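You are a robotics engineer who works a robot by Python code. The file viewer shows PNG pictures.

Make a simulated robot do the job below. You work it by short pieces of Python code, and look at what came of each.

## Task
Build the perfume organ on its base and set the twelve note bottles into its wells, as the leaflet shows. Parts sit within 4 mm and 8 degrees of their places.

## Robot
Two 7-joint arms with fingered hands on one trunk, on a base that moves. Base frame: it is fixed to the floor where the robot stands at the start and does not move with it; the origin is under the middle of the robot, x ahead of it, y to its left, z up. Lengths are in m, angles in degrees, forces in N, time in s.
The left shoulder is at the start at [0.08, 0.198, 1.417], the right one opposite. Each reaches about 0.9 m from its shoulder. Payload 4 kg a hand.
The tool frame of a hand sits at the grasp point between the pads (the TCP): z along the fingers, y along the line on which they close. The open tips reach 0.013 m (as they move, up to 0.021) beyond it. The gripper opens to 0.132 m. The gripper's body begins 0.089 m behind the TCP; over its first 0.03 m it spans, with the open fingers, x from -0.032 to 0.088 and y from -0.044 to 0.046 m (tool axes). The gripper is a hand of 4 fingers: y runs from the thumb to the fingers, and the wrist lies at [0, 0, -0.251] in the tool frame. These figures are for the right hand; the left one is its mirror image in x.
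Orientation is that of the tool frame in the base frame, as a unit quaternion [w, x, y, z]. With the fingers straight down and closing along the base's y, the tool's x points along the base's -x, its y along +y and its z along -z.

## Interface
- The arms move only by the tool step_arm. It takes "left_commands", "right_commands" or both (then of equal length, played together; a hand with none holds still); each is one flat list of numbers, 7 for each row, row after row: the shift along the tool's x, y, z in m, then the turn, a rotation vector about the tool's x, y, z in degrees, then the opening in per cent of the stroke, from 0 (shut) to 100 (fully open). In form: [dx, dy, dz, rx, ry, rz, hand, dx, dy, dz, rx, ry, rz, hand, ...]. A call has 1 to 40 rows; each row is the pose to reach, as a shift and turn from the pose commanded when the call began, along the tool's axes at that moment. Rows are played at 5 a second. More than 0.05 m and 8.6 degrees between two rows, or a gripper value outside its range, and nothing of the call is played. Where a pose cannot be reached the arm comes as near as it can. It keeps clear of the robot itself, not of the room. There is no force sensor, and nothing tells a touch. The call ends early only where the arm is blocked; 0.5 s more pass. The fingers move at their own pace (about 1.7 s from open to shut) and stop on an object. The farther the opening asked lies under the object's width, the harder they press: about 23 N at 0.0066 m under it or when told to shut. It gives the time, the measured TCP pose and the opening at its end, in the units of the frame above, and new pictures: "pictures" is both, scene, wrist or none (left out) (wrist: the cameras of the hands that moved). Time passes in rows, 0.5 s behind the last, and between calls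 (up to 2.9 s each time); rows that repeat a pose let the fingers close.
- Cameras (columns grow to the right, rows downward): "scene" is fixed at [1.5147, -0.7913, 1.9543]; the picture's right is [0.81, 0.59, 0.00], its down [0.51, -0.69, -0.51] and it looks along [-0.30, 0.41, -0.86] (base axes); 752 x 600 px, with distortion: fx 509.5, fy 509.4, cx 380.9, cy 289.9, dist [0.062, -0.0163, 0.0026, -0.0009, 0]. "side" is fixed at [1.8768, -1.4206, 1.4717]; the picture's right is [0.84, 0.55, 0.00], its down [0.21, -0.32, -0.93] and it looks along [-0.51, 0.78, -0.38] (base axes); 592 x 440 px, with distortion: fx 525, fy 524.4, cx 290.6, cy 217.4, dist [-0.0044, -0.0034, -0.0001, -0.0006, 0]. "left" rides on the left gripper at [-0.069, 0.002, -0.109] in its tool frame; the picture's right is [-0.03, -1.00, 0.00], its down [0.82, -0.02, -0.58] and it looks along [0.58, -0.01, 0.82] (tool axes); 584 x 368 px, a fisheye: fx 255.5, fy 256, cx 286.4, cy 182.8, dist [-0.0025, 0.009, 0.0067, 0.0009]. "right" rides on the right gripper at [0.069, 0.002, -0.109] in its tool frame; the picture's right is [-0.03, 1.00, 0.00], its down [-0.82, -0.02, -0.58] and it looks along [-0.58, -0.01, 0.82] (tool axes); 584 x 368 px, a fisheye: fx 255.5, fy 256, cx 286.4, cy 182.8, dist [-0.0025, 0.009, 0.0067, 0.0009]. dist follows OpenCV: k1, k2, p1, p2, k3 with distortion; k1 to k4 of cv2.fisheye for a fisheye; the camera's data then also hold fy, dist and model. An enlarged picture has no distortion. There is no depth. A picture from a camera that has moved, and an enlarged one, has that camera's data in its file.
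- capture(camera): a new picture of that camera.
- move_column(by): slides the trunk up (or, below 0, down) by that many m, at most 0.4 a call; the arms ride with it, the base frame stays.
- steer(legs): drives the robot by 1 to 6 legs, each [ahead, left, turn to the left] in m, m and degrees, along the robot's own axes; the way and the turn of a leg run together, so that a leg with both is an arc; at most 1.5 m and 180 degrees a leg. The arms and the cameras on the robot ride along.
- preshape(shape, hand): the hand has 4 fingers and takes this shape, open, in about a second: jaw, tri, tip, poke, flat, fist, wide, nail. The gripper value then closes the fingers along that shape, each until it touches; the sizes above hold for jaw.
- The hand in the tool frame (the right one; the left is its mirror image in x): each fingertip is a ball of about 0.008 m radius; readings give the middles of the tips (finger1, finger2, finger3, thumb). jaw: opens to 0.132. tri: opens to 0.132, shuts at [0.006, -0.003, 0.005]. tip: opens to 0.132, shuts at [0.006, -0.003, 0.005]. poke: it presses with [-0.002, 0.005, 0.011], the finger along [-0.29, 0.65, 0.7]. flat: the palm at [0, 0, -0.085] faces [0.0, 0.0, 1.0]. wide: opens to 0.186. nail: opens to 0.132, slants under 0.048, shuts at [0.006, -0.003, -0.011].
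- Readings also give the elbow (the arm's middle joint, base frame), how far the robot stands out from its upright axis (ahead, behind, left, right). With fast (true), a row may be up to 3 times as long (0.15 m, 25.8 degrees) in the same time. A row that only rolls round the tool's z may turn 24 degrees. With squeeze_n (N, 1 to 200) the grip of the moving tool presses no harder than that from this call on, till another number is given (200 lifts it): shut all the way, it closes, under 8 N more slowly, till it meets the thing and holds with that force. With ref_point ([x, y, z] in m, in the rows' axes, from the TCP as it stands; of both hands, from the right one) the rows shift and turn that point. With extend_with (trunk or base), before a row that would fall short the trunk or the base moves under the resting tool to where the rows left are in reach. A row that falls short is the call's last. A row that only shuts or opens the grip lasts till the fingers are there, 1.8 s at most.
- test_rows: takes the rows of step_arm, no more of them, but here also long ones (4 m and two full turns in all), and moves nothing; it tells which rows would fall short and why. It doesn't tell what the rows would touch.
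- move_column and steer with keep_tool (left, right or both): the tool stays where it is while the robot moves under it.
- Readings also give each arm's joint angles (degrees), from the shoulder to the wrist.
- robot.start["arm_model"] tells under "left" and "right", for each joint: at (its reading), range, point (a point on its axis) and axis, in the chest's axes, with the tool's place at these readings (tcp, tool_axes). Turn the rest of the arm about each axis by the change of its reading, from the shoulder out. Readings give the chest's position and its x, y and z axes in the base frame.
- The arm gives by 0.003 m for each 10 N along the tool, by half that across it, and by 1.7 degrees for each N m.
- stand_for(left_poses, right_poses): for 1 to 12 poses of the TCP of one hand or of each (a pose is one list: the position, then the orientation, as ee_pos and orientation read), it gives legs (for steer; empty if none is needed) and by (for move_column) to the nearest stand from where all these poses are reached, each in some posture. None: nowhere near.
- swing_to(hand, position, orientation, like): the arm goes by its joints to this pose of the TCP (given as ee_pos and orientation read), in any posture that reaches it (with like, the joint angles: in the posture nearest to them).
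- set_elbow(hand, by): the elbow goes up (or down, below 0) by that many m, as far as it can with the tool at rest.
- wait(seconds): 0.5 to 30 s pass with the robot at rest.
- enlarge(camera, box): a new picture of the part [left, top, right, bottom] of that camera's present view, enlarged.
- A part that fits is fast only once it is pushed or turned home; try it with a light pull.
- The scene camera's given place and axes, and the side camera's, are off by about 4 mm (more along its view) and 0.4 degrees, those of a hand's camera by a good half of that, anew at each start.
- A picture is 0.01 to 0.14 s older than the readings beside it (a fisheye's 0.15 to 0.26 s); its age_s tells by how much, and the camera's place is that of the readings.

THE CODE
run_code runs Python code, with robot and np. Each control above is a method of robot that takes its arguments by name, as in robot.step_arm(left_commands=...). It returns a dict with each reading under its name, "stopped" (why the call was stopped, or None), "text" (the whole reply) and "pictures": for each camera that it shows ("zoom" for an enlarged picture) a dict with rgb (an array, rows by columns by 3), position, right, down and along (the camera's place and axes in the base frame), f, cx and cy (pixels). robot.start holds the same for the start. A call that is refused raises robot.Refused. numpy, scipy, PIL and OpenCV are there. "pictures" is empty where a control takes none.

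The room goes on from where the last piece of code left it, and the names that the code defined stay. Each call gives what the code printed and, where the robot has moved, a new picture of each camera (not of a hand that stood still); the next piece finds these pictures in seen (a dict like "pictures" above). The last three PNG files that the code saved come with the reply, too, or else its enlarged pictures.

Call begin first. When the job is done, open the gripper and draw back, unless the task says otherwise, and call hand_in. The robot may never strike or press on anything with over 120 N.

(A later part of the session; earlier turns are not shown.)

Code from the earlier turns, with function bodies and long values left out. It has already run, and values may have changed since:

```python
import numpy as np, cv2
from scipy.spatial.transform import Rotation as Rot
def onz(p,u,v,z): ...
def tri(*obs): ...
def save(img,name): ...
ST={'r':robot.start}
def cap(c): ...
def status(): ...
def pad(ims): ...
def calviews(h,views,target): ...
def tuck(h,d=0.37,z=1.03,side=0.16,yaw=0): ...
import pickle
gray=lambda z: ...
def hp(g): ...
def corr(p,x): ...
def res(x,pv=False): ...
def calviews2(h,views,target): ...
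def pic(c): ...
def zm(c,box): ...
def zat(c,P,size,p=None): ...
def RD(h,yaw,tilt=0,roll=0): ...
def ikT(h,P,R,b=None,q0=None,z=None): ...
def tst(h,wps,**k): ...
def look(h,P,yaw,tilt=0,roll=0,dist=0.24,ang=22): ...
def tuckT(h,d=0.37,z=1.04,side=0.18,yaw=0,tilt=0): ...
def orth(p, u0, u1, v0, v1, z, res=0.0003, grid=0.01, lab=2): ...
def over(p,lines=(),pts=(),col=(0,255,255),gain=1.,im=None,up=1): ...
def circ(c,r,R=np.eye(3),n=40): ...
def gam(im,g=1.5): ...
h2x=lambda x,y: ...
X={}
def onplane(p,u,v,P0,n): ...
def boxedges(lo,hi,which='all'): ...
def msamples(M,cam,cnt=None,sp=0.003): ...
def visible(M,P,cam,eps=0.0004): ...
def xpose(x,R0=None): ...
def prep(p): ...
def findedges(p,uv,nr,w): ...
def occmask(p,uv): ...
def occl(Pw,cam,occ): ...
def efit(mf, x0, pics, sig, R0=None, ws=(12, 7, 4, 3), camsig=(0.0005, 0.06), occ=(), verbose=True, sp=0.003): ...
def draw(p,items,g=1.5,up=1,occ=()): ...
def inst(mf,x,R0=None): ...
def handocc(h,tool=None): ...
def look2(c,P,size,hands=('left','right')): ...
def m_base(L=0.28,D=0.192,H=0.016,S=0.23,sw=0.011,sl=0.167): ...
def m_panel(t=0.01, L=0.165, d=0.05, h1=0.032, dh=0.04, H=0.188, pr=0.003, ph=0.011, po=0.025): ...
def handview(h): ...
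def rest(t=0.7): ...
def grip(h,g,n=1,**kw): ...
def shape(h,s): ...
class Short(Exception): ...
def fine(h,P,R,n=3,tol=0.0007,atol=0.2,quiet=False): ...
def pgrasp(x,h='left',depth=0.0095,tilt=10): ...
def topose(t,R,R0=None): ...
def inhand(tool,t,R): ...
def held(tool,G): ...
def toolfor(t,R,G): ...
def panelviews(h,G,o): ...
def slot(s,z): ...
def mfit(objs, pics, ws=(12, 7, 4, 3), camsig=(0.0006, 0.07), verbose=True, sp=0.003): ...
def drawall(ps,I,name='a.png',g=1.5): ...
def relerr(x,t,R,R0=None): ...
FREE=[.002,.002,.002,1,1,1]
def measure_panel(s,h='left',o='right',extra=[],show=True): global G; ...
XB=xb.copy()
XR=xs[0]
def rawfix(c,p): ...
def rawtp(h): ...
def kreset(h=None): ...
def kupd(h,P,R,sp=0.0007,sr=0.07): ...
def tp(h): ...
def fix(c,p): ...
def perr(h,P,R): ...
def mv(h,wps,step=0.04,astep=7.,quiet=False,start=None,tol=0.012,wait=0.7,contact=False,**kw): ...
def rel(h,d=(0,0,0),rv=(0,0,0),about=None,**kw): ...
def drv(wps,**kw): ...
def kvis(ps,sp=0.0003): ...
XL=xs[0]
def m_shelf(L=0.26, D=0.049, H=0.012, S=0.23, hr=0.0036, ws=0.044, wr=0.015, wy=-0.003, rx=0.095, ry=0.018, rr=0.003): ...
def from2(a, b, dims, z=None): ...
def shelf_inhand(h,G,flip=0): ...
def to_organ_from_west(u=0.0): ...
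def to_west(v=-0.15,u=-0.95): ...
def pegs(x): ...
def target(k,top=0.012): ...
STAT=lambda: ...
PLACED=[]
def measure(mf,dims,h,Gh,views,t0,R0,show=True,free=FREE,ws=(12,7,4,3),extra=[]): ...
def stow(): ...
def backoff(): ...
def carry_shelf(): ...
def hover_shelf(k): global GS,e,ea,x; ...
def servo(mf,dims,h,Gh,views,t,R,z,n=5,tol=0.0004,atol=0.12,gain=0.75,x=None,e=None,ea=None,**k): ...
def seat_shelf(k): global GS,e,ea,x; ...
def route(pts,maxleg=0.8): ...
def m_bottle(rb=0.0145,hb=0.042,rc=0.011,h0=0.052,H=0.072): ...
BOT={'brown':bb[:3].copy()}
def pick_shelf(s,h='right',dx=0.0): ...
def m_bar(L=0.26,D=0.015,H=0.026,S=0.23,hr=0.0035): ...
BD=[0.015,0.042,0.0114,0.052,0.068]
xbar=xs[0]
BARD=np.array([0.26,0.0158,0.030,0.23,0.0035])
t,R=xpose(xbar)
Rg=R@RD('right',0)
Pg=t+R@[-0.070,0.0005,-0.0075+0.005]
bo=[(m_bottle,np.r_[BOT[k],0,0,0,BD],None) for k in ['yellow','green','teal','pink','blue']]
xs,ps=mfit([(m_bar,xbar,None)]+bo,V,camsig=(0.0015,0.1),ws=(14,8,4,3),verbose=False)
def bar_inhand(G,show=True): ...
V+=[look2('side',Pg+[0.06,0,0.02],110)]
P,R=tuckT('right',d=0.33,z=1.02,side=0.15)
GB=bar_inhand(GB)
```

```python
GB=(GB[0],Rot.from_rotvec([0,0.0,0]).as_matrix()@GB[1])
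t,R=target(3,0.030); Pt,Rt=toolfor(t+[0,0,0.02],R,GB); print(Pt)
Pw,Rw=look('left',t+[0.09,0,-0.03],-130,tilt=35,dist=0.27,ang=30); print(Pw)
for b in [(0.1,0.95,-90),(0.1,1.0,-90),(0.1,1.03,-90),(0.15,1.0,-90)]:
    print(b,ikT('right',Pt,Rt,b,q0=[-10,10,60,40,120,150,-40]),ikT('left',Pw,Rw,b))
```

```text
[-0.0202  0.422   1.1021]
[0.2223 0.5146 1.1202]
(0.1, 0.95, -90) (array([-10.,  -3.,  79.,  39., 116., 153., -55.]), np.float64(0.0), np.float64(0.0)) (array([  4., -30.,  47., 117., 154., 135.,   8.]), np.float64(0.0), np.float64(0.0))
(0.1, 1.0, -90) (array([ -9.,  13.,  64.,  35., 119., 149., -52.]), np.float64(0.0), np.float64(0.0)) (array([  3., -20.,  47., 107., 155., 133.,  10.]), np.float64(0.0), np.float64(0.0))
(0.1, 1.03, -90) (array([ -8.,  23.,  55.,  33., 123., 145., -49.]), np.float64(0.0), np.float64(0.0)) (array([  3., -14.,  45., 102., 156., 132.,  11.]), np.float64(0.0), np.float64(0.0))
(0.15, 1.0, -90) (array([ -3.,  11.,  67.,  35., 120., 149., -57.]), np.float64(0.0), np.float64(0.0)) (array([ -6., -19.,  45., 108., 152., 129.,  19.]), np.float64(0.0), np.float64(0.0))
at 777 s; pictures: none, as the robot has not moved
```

```python
mv('right',[([-0.07,0.74,1.04],RD('right',-45)),([-0.06,0.66,1.07],RD('right',0))],step=0.02,astep=5,quiet=True)
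drv([(0.1,1.0,-90)])
mv('right',[(Pt+[0,0.05,0.005],Rt),(Pt+[0,0,0.005],Rt)],step=0.015)
mv('left',[(Pw+[0.02,0.04,0],Rw),(Pw,Rw)])
tb_,Rb_=held(tp('right'),GB)
V=[look2('left',t+[0.11,0,-0.03],110),look2('left',t+[-0.08,0,-0.03],110),look2('left',t+[0.1,0.07,-0.11],130),look2('right',t+[-0.11,0.02,-0.02],170)]
xs,ps=mfit([(m_bar,np.r_[topose(tb_,Rb_),BARD],[.002,.002,.002,2,2,1]),(m_base,XB,None),(m_panel,XR,[.0003,.0003,0,0,0.6,.1]),(m_panel,XL,[.0003,.0003,0,0,0.6,.1])]+[(m,x_,None) for m,x_ in PLACED],V)
print(pegs(xs[2])[3]-pegs(XR)[3],pegs(xs[3])[3]-pegs(XL)[3],relerr(xs[0],t,R))
drawall(ps,[inst(m_bar,xs[0]),inst(m_panel,xs[2]),inst(m_panel,xs[3])]+[inst(m,x_) for m,x_ in PLACED])
```

```text
right at [-0.0206  0.4229  1.1091] err mm [-0.4  0.9  2.1] deg [ 0.  -0.1 -0.2] w 0.0101 q [ -9.  13.  71.  29. 121. 147. -50.]
left at [0.2219 0.5131 1.1212] err mm [-0.5 -1.6  1. ] deg [0.  0.1 0.1] w 0.1313 q [  4. -20.  48. 106. 154. 135.   9.]
obj 0 [ 0.0519  0.4219  1.111  -1.5382  0.034  -1.0487] sd [0.11 0.16 0.1  0.29 0.06 0.07]
   obj 0 n [55, 42, 57] med [0.69, 0.57, 0.62]
   obj 1 n [52, 77] med [0.48, 0.21]
obj 2 [-0.063   0.4976  0.8664  0.     -0.135  -0.9108] sd [0.27 0.17 0.17 0.1 ]
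   obj 2 n [57, 4, 12] med [0.26, 0.64, 0.91]
obj 3 [ 0.1669  0.4942  0.8664  0.      0.022  -0.9066] sd [0.18 0.11 0.07 0.08]
   obj 3 n [77, 100] med [0.89, 0.57]
   obj 4 n [79, 128] med [0.23, 0.17]
   obj 5 n [257, 119] med [0.24, 0.39]
   obj 6 n [32, 113, 210, 106] med [0.16, 0.21, 0.2, 0.33]
[-0.0006 -0.0004 -0.    ] [-0.0002 -0.0001  0.    ] (array([0.001 , 0.0005, 0.0261]), array([-1.5379,  0.046 , -0.153 ]))
at 793 s; pictures: scene, right, left, side, a.png, b.png
```

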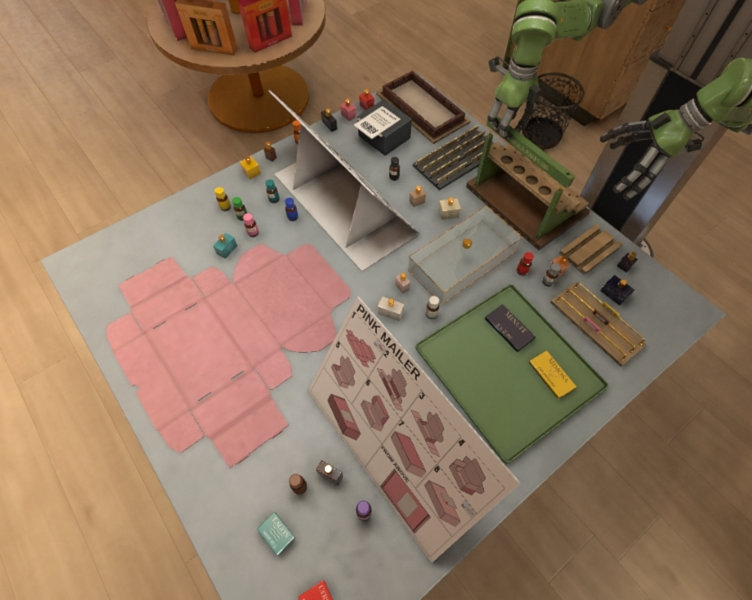

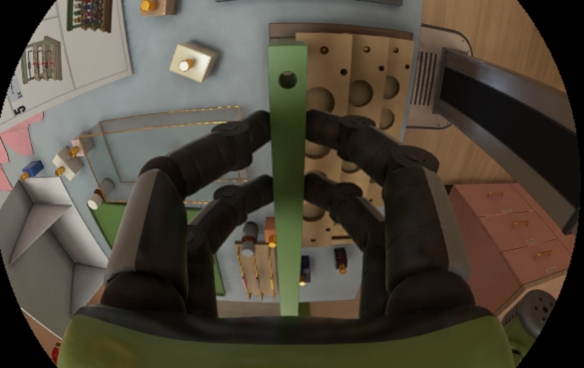

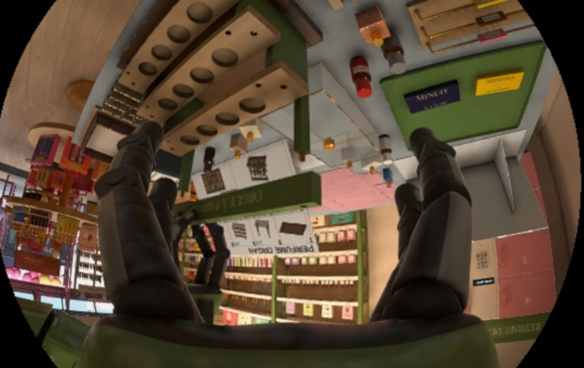

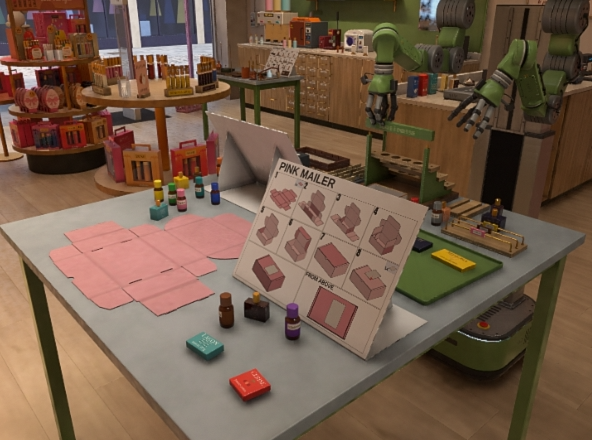

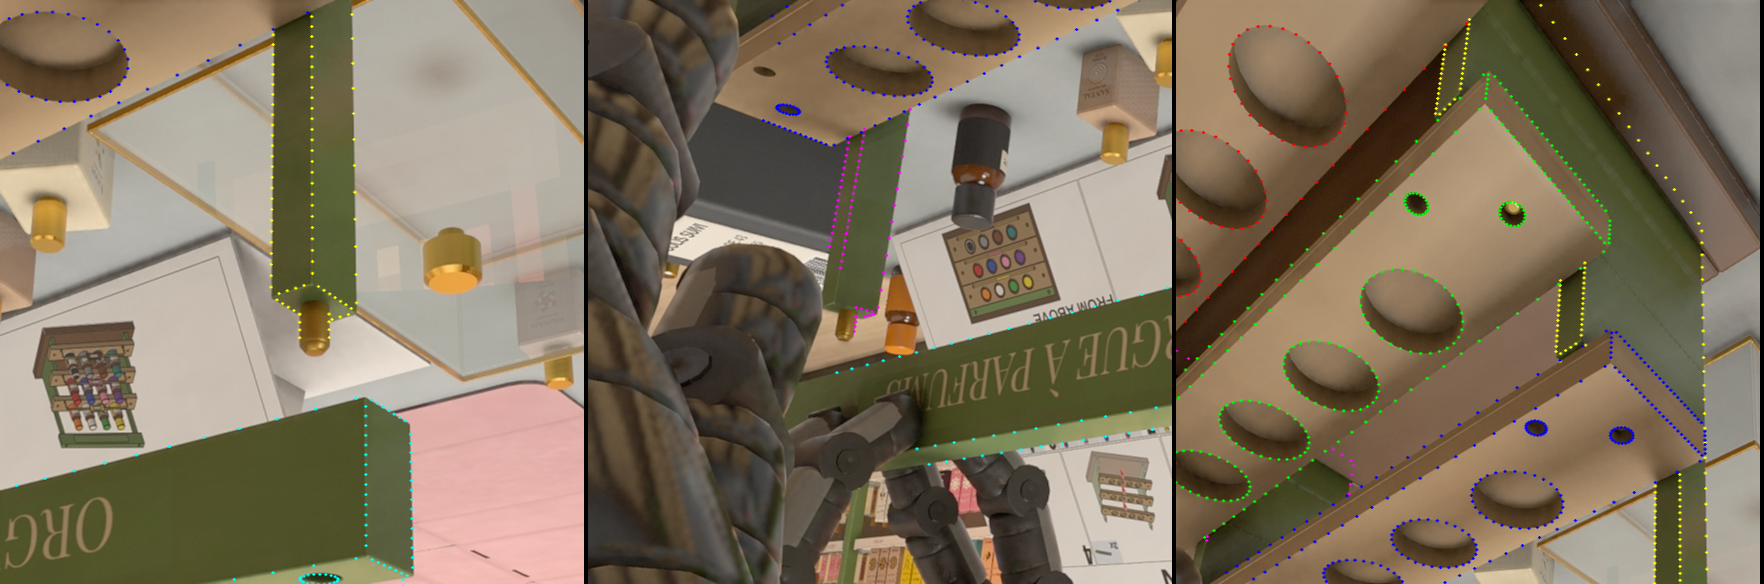

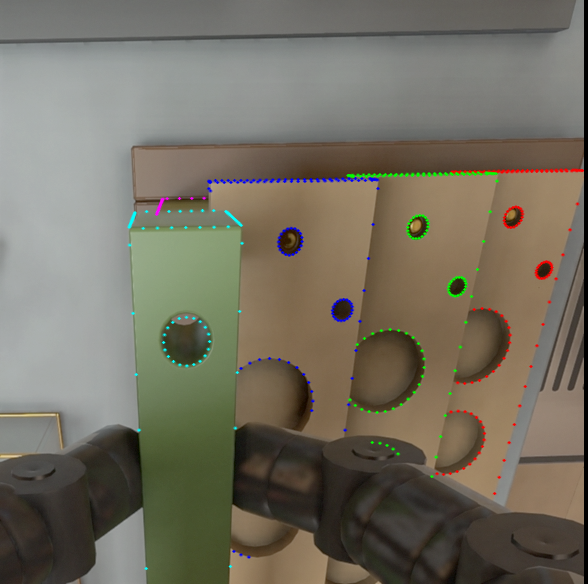

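```python
XR,XL=(XR+xs[2])/2,(XL+xs[3])/2
GB=inhand(ps[3]['tool'],*xpose(xs[0])); kvis(ps)
t,R=target(3,0.030)
BVW=[('left',[0.11,0,-0.035],110),('left',[-0.06,0,-0.04],110),('left',[0.1,0.05,-0.11],130),('right',[-0.11,0.02,-0.02],170)]
x,e,ea,GB=servo(m_bar,BARD,'right',GB,BVW,t,R,0.0145,gain=0.9,n=1)
x,e,ea,GB=servo(m_bar,BARD,'right',GB,BVW,t,R,0.0135,gain=0.7,tol=0.0006,atol=0.15,x=x,e=e,ea=ea)
rel('right',[0,0,0.006-e[2]],step=0.002,contact=True)
x,e,ea,GB=measure(m_bar,BARD,'right',GB,BVW,t,R)
```

```text
offset mm [ 1.2  0.3 26.2] deg [-1.21  0.11 -0.29]
offset mm [ 0.1 -0.2 17.7] deg [-0.25 -0.25  0.26]
offset mm [-0.2 -0.8 14.6] deg [ 0.05  0.31 -0.29]
offset mm [-0.  -0.2 13.2] deg [-0.07  0.03  0.23]
offset mm [ 0.  -0.1 13.3] deg [-0.02  0.05  0.27]
offset mm [ 0.1 -0.6 13.1] deg [ 0.04  0.15 -0.24]
offset mm [ 0.1 -0.7 13.1] deg [ 0.02  0.12 -0.28]
right at [-0.0204  0.4216  1.0886] err mm [ 0.1 -0.4 -0.1] deg [ 0.   0.1 -0.1] w 0.0101 q [ -9.  13.  67.  30. 123. 145. -49.]
offset mm [ 0.2 -0.5  6.5] deg [-0.13  0.14 -0.29]
at 802 s; pictures: scene, right, side, a.png, b.png
```

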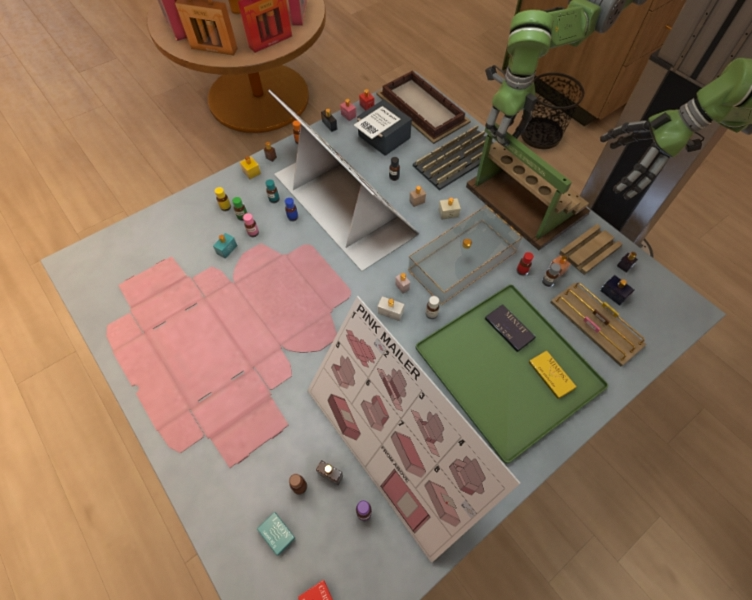

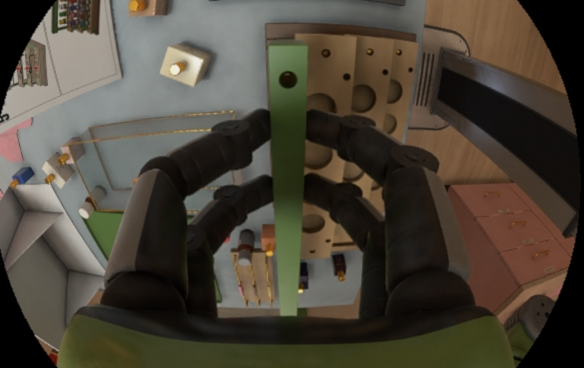

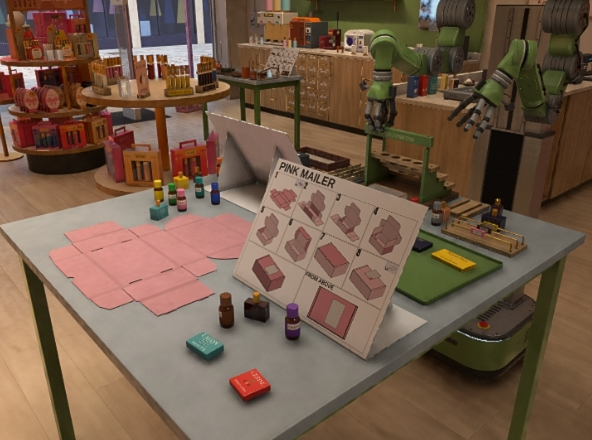

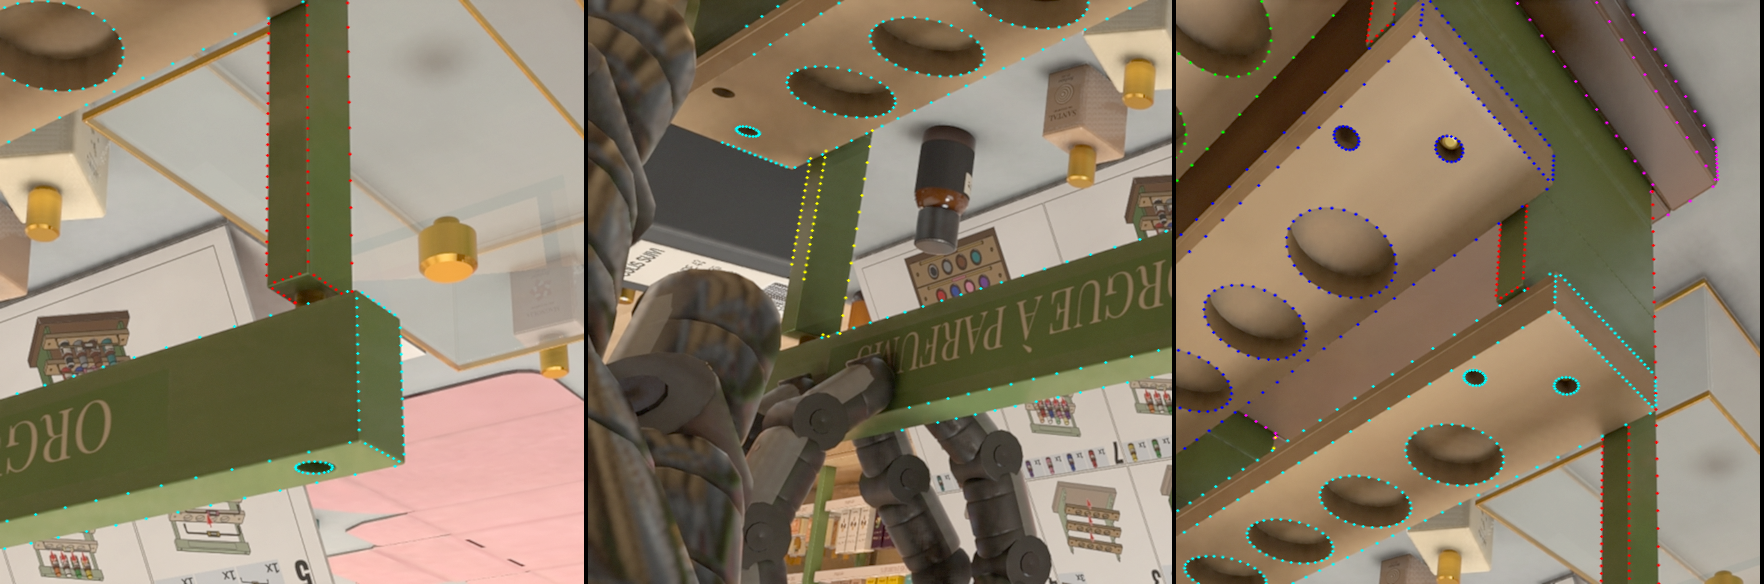

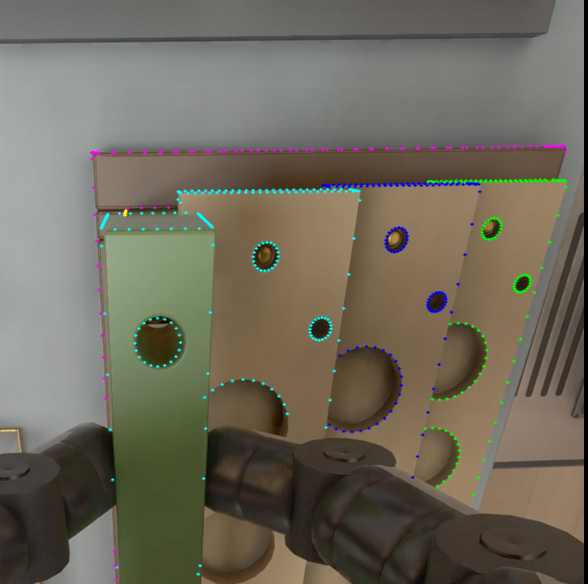

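```python
rel('right',[0,0.0002,-e[2]-0.0015],step=0.002,contact=True)
x,e,ea,GB=measure(m_bar,BARD,'right',GB,BVW,t,R,show=False)
rel('right',[0,0,0.001],step=0.002,contact=True,quiet=True)
print(grip('right',25)[0]); kreset('right')
rel('right',[0,0.0,0.022],step=0.008,quiet=True); P,Rr=tp('right'); mv('right',[(P+[0,0.06,0],Rr),([-0.06,0.58,1.09],RD('right',-45,15))],step=0.02,quiet=True)
V=[look2('left',t+[0.11,0,-0.03],110),look2('left',t+[-0.08,0,-0.03],110),look2('left',t+[0.1,0.05,-0.11],130)]
xs,ps=mfit([(m_bar,x,FREE)]+STAT(),V,verbose=False); print(relerr(xs[0],t,R)); PLACED.append((m_bar,xs[0]))
save(pad([gam(p['rgb'],1.3) for p in ps[:2]]+[zat('side',t-[0,0,0.1],130)['rgb']]),'a.png')
```

```text
right at [-0.0216  0.4208  1.0834] err mm [-1.  -1.5  2.7] deg [-0.1  0.1 -0. ] w 0.0102 q [ -9.  13.  66.  31. 124. 144. -48.]
offset mm [0.5 0.1 0.5] deg [-0.52  0.08 -0.19]
0.0319
(array([-0.0007, -0.0007, -0.    ]), array([-0.4674,  0.2443, -0.4073]))
at 812 s; pictures: scene, right, side, a.png
```

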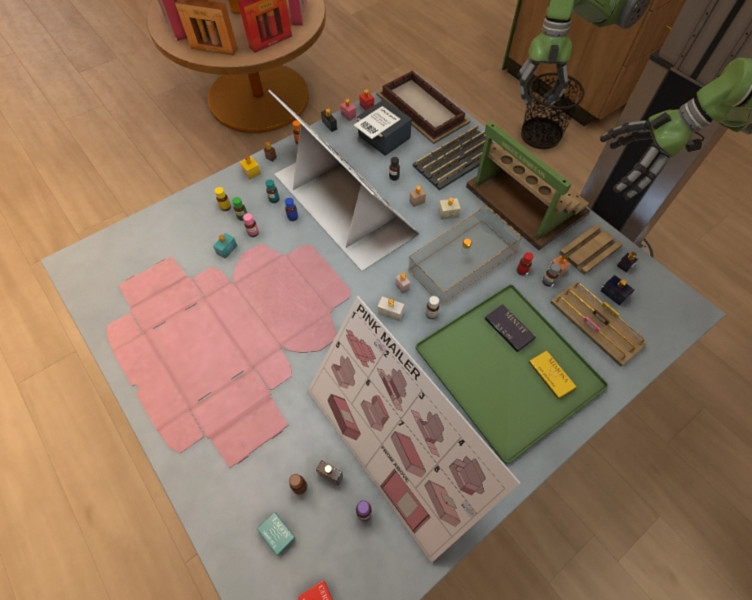

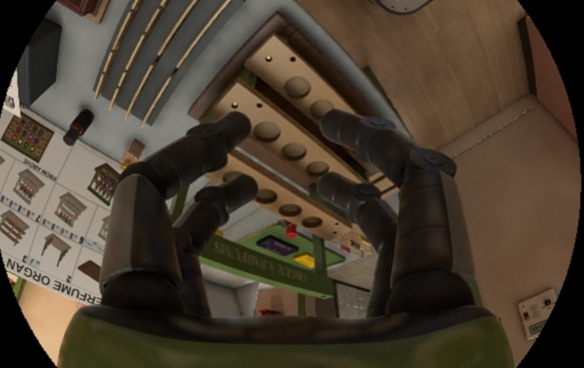

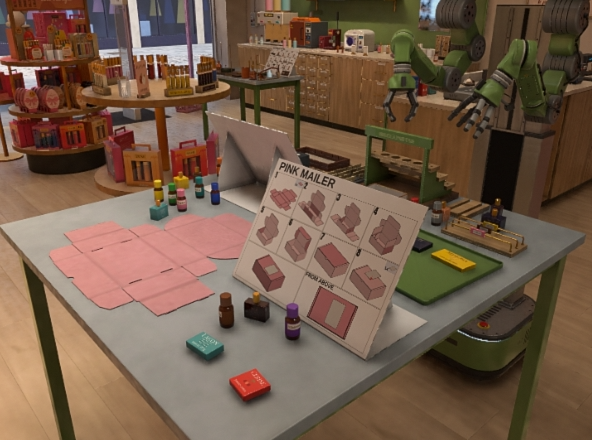

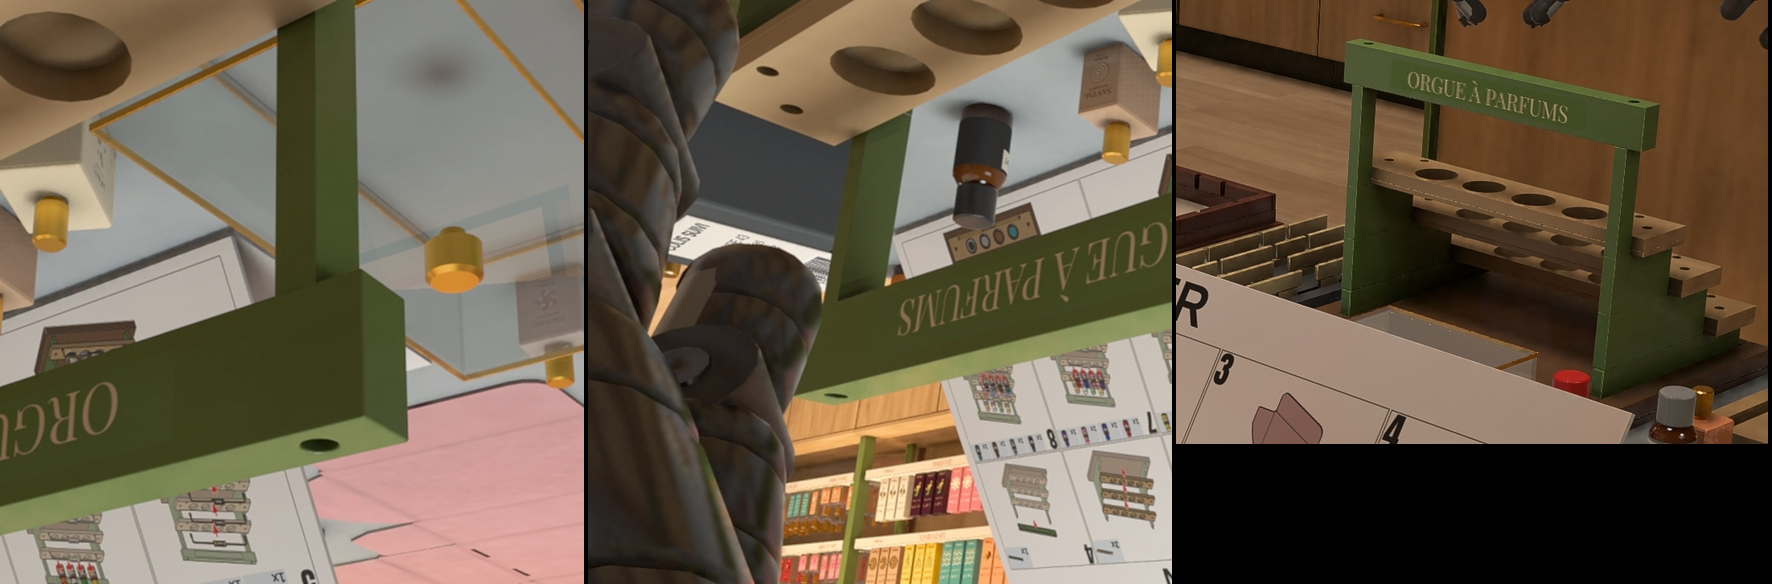

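```python
PLACED[-1]=(m_bar,np.r_[topose(t+[0,-0.0002,0],R),BARD])
pickle.dump(dict(XB=XB,XR=XR,XL=XL,PLACED=[x_ for m,x_ in PLACED],BOT=BOT),open('/workdir/state.pkl','wb'))
mv('left',[([0.3,0.62,1.05],RD('left',-90,10))],quiet=True)
mv('right',[([-0.06,0.64,1.05],RD('right',-90,10))],quiet=True)
drv([(0.28,0.97,-90)])
RV=[]
for tgt,yaw,tilt,d in [([0.43,0.36,0.89],-90,0,0.25),([0.43,0.36,0.89],-90,35,0.26),([0.43,0.36,0.89],-160,25,0.25)]:
    P,R=look('left',tgt,yaw,tilt,dist=d,ang=20); print(P,ikT('left',P,R))
    mv('left',[(P,R)],quiet=True)
    RV+=[look2('left',np.array(tgt)+[d,0,0],140) for d in (-0.05,0.05)]
save(pad([gam(p['rgb'],1.2) for p in RV[0::2]]),'a.png'); save(pad([gam(p['rgb'],1.2) for p in RV[1::2]]),'b.png')
```

```text
[0.4324 0.3744 1.0156] (array([ -5.,  23.,  29.,  56., 127., 139.,  41.]), np.float64(0.0), np.float64(0.0))
[0.4324 0.452  0.9904] (array([ -8., -20.,  27., 105., 148.,  92.,  69.]), np.float64(0.0), np.float64(0.0))
[0.4929 0.3803 0.9977] (array([ 14.,  16.,  28.,  62., 160., 128., -34.]), np.float64(0.0), np.float64(0.0))
at 830 s; pictures: scene, right, left, side, a.png, b.png
```

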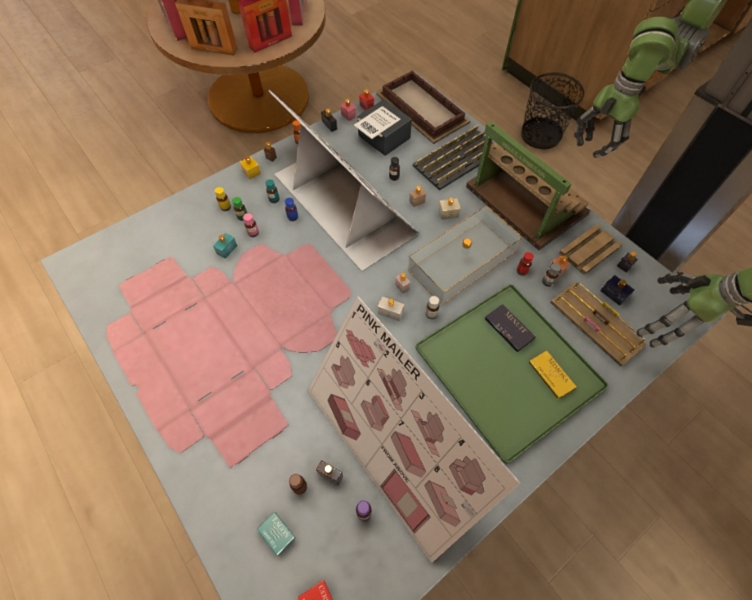

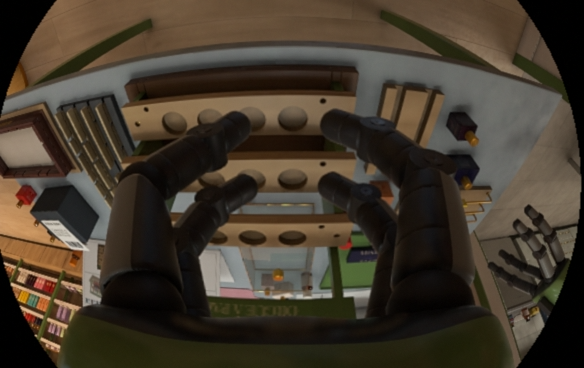

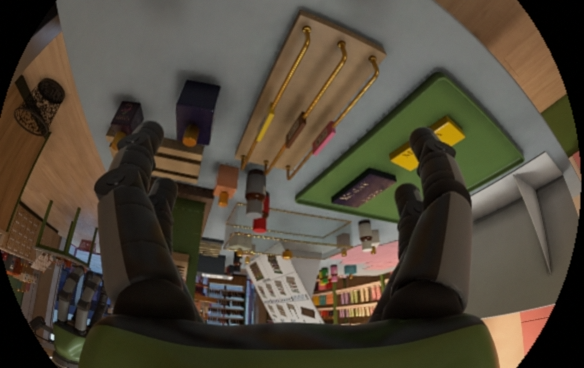

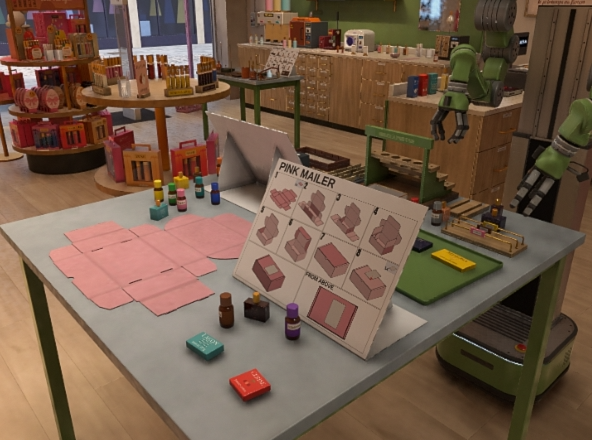

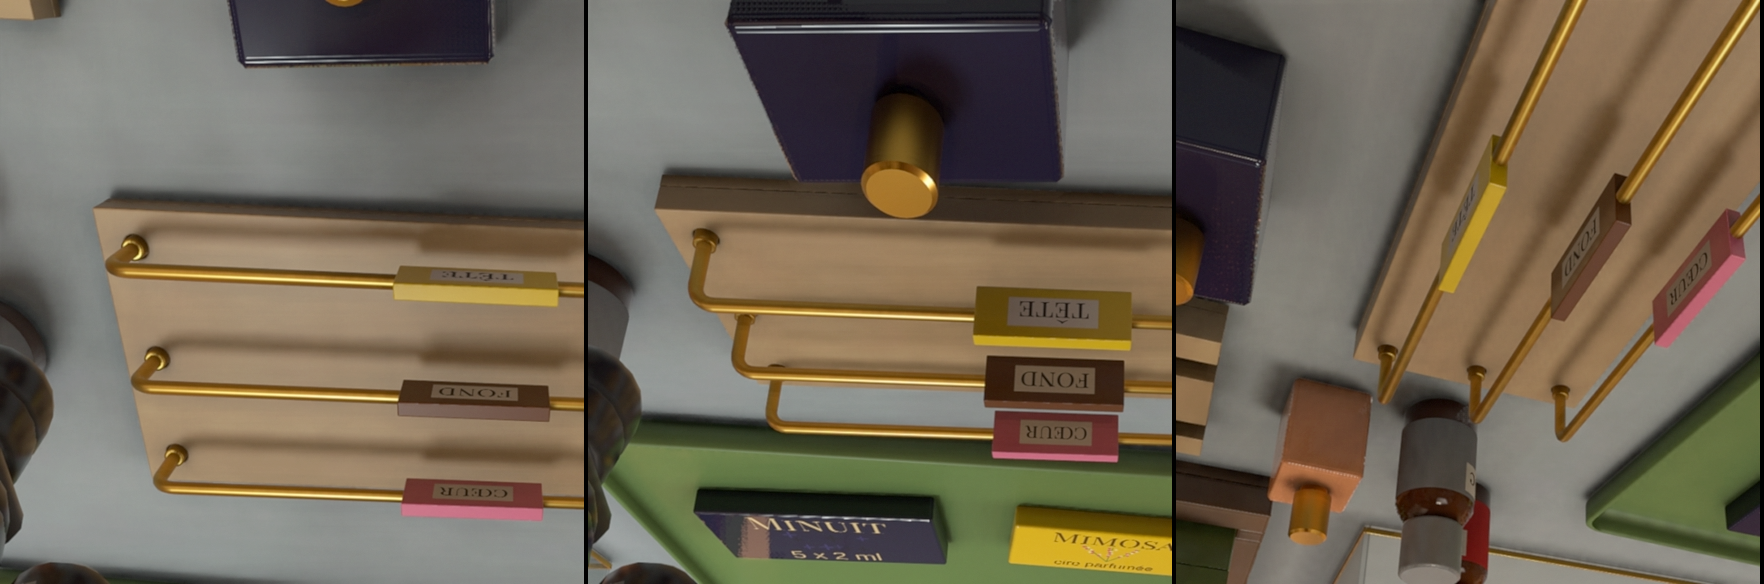

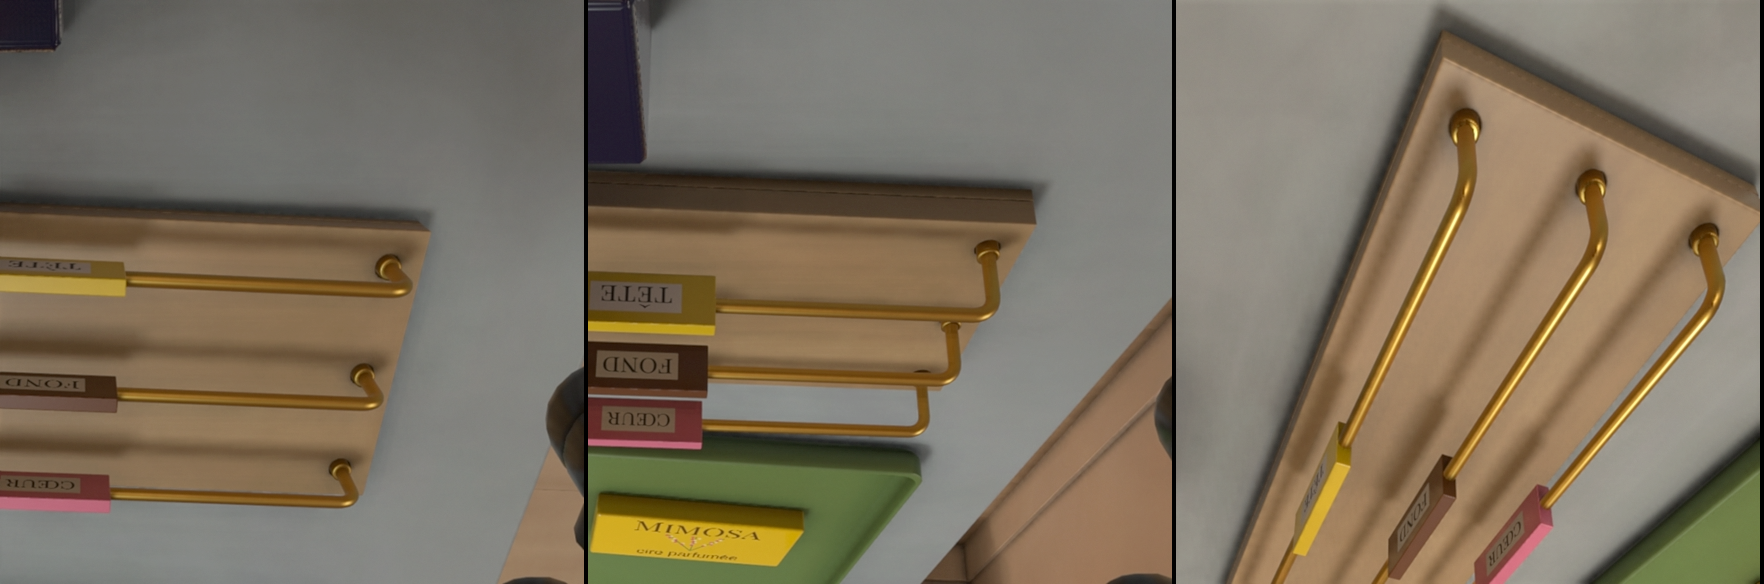

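```python
o={'Y-':[(RV[0],135,247),(RV[2],117,238)],'Y+':[(RV[1],389,268),(RV[3],401,250),(RV[5],289,125)],
'B-':[(RV[0],157,359),(RV[4],302,373)],'B+':[(RV[1],363,376),(RV[5],415,183)],
'P-':[(RV[0],176,455),(RV[4],385,391)],'P+':[(RV[1],341,469),(RV[5],528,236)],
'Ytop-f':[(RV[0],393,288),(RV[2],386,335)],'Ytop+f':[(RV[0],558,292),(RV[2],544,340),(RV[3],128,324)],'Ybot-f':[(RV[0],398,266),(RV[2],389,287)],'Ytop-b':[(RV[0],394,298),(RV[2],387,345)],
'perf_cap':[(RV[2],311,192)],'perf-b':[(RV[0],243,66),(RV[2],208,181)],'perf+b':[(RV[0],491,62),(RV[2],474,181)]}
for k,v in o.items():
    if len(v)>1: X[k],er=tri(*v); print(k,X[k],er)
print(onplane(RV[2],311,192,(X['perf-b']+X['perf+b'])/2+[0,0.018,0],[0,1,0]),onz(RV[2],140,25,X['perf-b'][2]))
```

```text
Y- [0.3242 0.3772 0.8723] [0.0003, 0.0003]
Y+ [0.5167 0.3739 0.8718] [0.0002, 0.0006, 0.0005]
B- [0.3237 0.3444 0.8716] [0.0002, 0.0002]
B+ [0.5165 0.342  0.8715] [0.0004, 0.0004]
P- [0.323  0.3123 0.8711] [0.0001, 0.0001]
P+ [0.516  0.3102 0.8718] [0.0003, 0.0003]
Ytop-f [0.3991 0.3765 0.9006] [0.0002, 0.0002]
Ytop+f [0.4409 0.3767 0.9009] [0.0003, 0.0002, 0.0001]
Ybot-f [0.3991 0.378  0.8865] [0.0001, 0.0001]
Ytop-b [0.3994 0.3745 0.9024] [0.0003, 0.0003]
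perf-b [0.3668 0.4241 0.8968] [0.0008, 0.0008]
perf+b [0.4232 0.4263 0.8967] [0.0002, 0.0002]
[0.3936 0.4432 0.917 ] [0.3649 0.4596 0.8968]
at 830 s; pictures: none, as the robot has not moved
```

```python
mv('left',[([0.47,0.52,1.04],RD('left',-55,0))],quiet=True)
def handview(h):
    P,R=tp(h); z=zat('side',P+[0,0,0.05],95); L=[]
    for y in np.arange(-0.06,0.061,0.02): L.append([P+R@np.array([0,y,0.02]),P+R@np.array([0,y,-0.14])])
    for zz_ in np.arange(-0.14,0.021,0.02): L.append([P+R@np.array([0,-0.06,zz_]),P+R@np.array([0,0.06,zz_])])
    return over(z,L,gain=1.7)[:,130:470]
ims=[];ims2=[]
for s,g in [('flat',100),('flat',20),('flat',0),('wide',15),('wide',0),('tip',0),('tri',0),('poke',100),('poke',0),('jaw',0)]:
    if ST['r']['left_shape']!=s: shape('left',s)
    print(s,g,grip('left',g,squeeze_n=5)); ims.append(handview('left')); ims2.append(gam(cap('left')['rgb'][40:,110:470],1.6))
save(pad(ims[:5]),'a.png'); save(pad(ims[5:]),'b.png'); save(np.vstack([pad(ims2[:5]),pad(ims2[5:])]),'c.png')
```

```text
flat 100 (0.0, [[-0.0186, 0.0338, 0.016], [0.0181, 0.0088, 0.0145], [0.0175, -0.0085, 0.0139], [-0.019, 0.0247, 0.0012]])
flat 20 (0.0, [[-0.0175, 0.0347, 0.016], [0.0181, 0.0088, 0.0145], [0.0175, -0.0085, 0.0139], [-0.019, 0.0247, 0.0012]])
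flat 0 (0.0, [[-0.0175, 0.0347, 0.016], [0.0181, 0.0088, 0.0145], [0.0175, -0.0085, 0.0139], [-0.019, 0.0247, 0.0012]])
wide 15 (0.0277, [[-0.0183, 0.0219, 0.0054], [0.0177, 0.0209, 0.0049], [0.0179, -0.0224, 0.0048], [-0.0184, -0.0221, 0.0053]])
wide 0 (0.0, [[-0.0179, 0.0062, 0.0049], [0.018, 0.0058, 0.0056], [0.0176, -0.0054, 0.0052], [-0.0189, -0.005, 0.005]])
tip 0 (0.0, [[-0.018, 0.006, 0.0045], [0.018, 0.0068, 0.006], [0.0178, -0.0064, 0.0069], [-0.0194, -0.0062, 0.0048]])
tri 0 (0.0001, [[-0.0181, 0.0058, 0.0066], [0.0179, 0.0067, 0.005], [0.0177, -0.0051, 0.005], [-0.018, -0.0063, 0.0066]])
poke 100 (0.0001, [[-0.0178, 0.0108, -0.0333], [0.0179, 0.011, -0.0322], [0.0185, -0.0113, -0.033], [0.0001, 0.0001, 0.0062]])
poke 0 (0.0001, [[-0.0178, 0.0108, -0.0333], [0.0179, 0.011, -0.0322], [0.0185, -0.0113, -0.033], [0.0001, 0.0001, 0.0062]])
jaw 0 (0.0002, [[-0.0184, 0.0059, 0.0058], [0.0176, 0.0038, 0.0052], [0.0174, -0.0071, 0.0047], [-0.018, -0.005, 0.0058]])
at 875 s; pictures: scene, left, side, a.png, b.png, c.png
```

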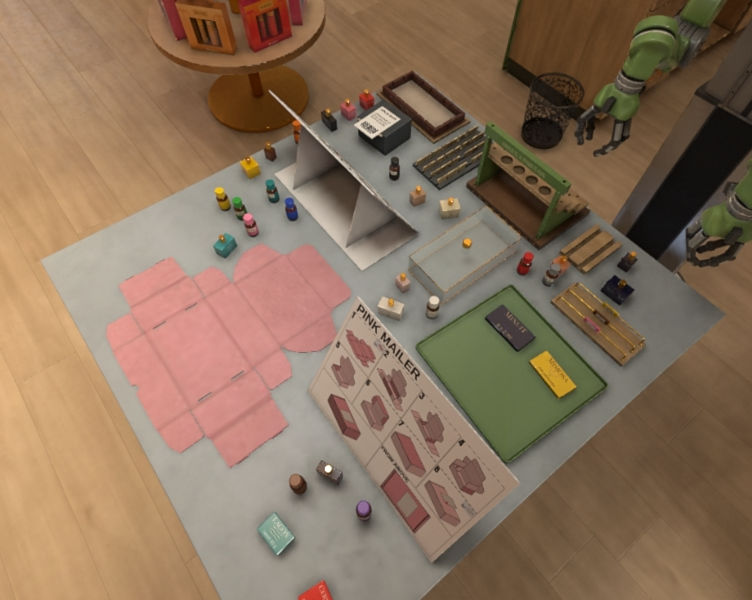

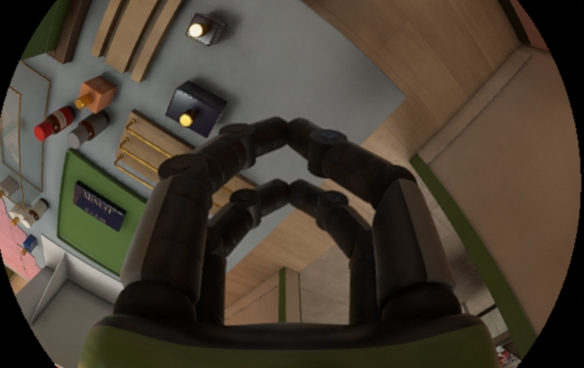

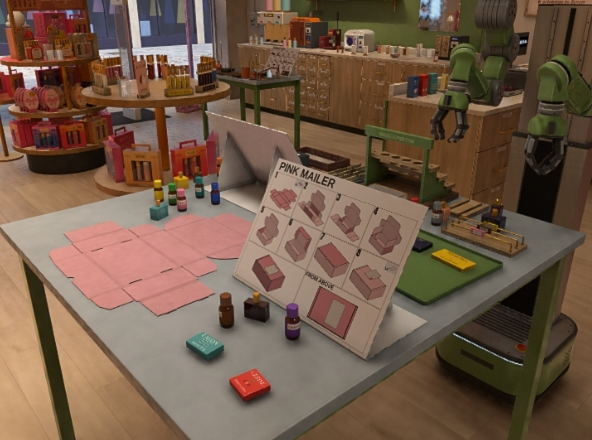

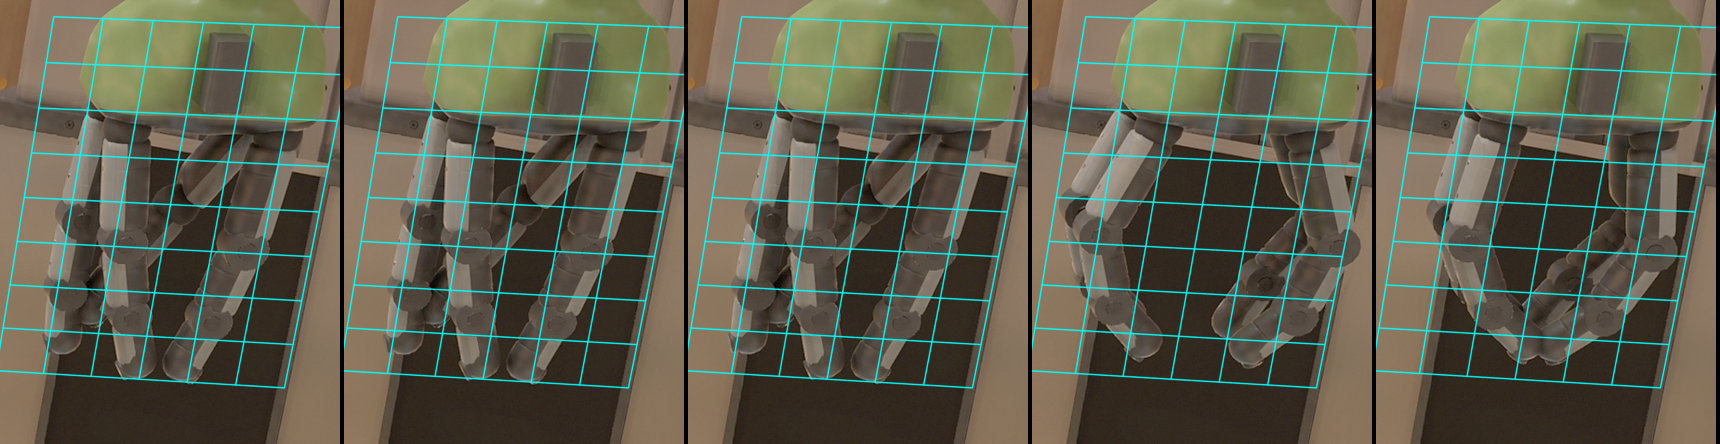

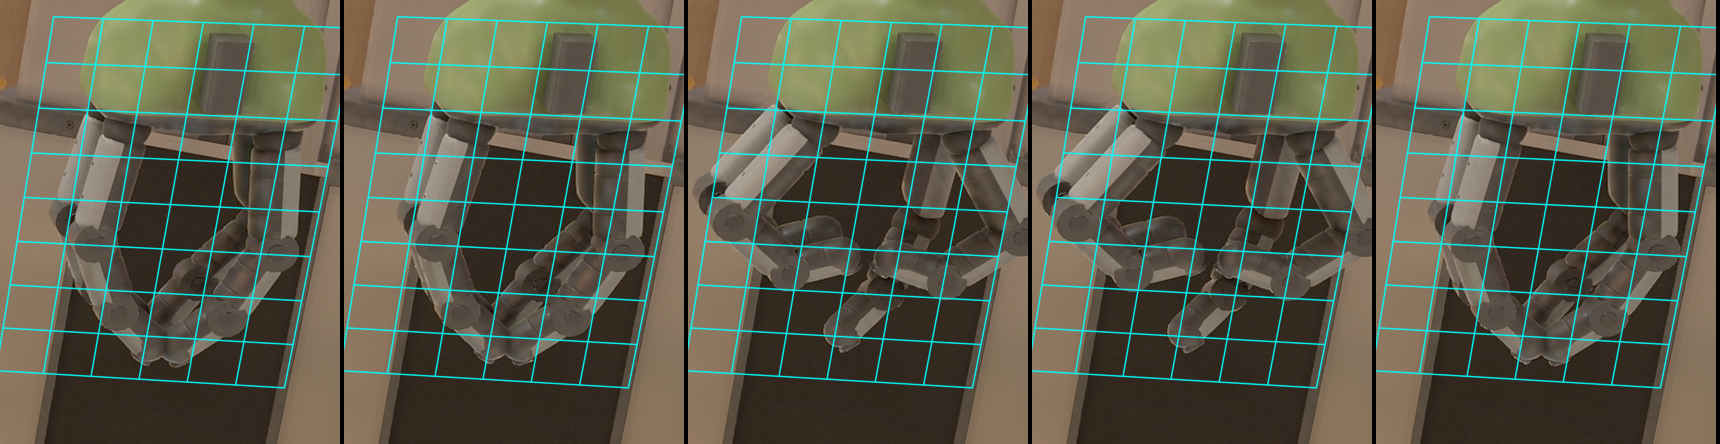

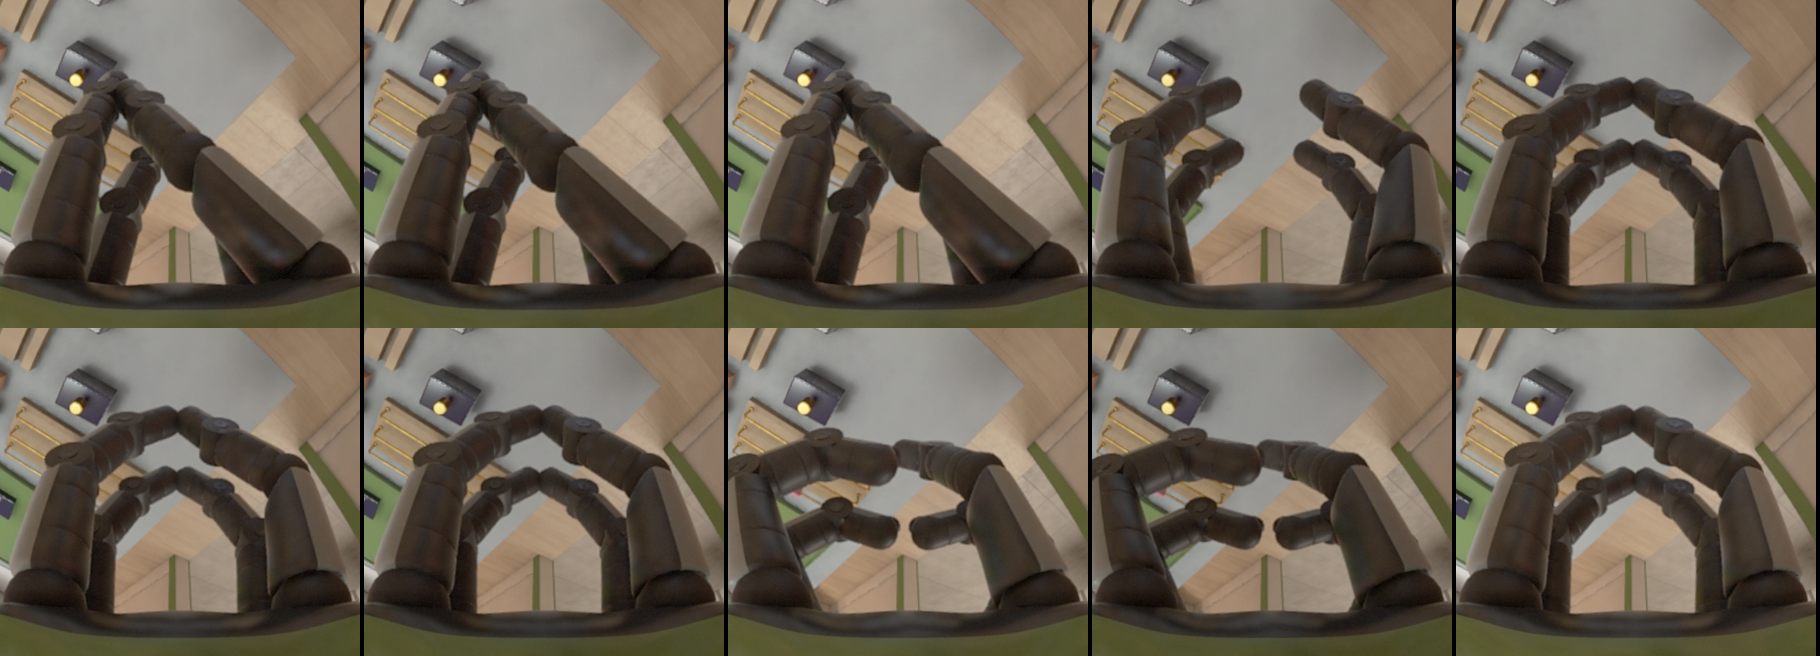

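```python
def m_rail(S=0.192,zc=0.0225,rr=0.002,pw=0.042,ph=0.016,pt=0.005,pl=0.008,pr=0.0025):
    cyl=[]
    for s in (-1,1):
        cyl+=[((s*(pw/2+0.001),0,zc),(s*(S/2-0.008),0,zc),rr),((s*S/2,0,0.003),(s*S/2,0,zc-0.007),rr)]
        if pl>0: cyl+=[((s*S/2,0,-pl+0.001),(s*S/2,0,-0.0005),pr)]
    lo,hi=(-pw/2,-pt/2,zc-ph/2),(pw/2,pt/2,zc+ph/2)
    return dict(segs=boxedges(lo,hi),box=[(lo,hi)],cyl=cyl)
RLD=np.array([0.192,0.0225,0.002,0.042,0.016,0.005,0,0.0025])
objs=[(m_rail,from2(X[k+'-'],X[k+'+'],RLD,z=0.871),[.001,.001,.001,3,.3,.5,.001,.001,.0003,.001,.001,.001]) for k in 'YBP']
xs,ps=mfit(objs,RV,ws=(6,4,3)); RAIL=dict(zip(['yellow','brown','pink'],xs))
drawall([ps[0],ps[3],ps[5]],[inst(m_rail,x_) for x_ in xs],g=1.2)
```

```text
obj 0 [ 0.4202  0.3754  0.8709  0.0104 -0.0405 -0.8483  0.1921  0.0224  0.0019  0.0418  0.0156  0.0042] sd [0.33 0.35 0.74 0.25 0.09 0.05 0.39 0.74 0.02 0.13 0.13 0.07]
   obj 0 n [118, 95, 128, 100, 145, 131] med [0.2, 0.16, 0.32, 0.16, 0.22, 0.24]
obj 1 [ 0.4197  0.3435  0.8709  0.4198 -0.0976 -0.8211  0.1921  0.0224  0.0019  0.0419  0.0155  0.0041] sd [0.34 0.38 0.74 0.31 0.09 0.06 0.38 0.74 0.02 0.13 0.13 0.08]
   obj 1 n [122, 97, 131, 103, 154, 121] med [0.14, 0.17, 0.3, 0.18, 0.17, 0.35]
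obj 2 [ 0.4192  0.3113  0.8709 -0.0874 -0.016  -0.8286  0.1921  0.0224  0.0018  0.042   0.0155  0.0042] sd [0.34 0.42 0.74 0.4  0.08 0.07 0.39 0.74 0.03 0.14 0.14 0.09]
   obj 2 n [124, 97, 133, 103, 122, 103] med [0.08, 0.13, 0.24, 0.26, 0.23, 0.27]
at 875 s; pictures: a.png
```

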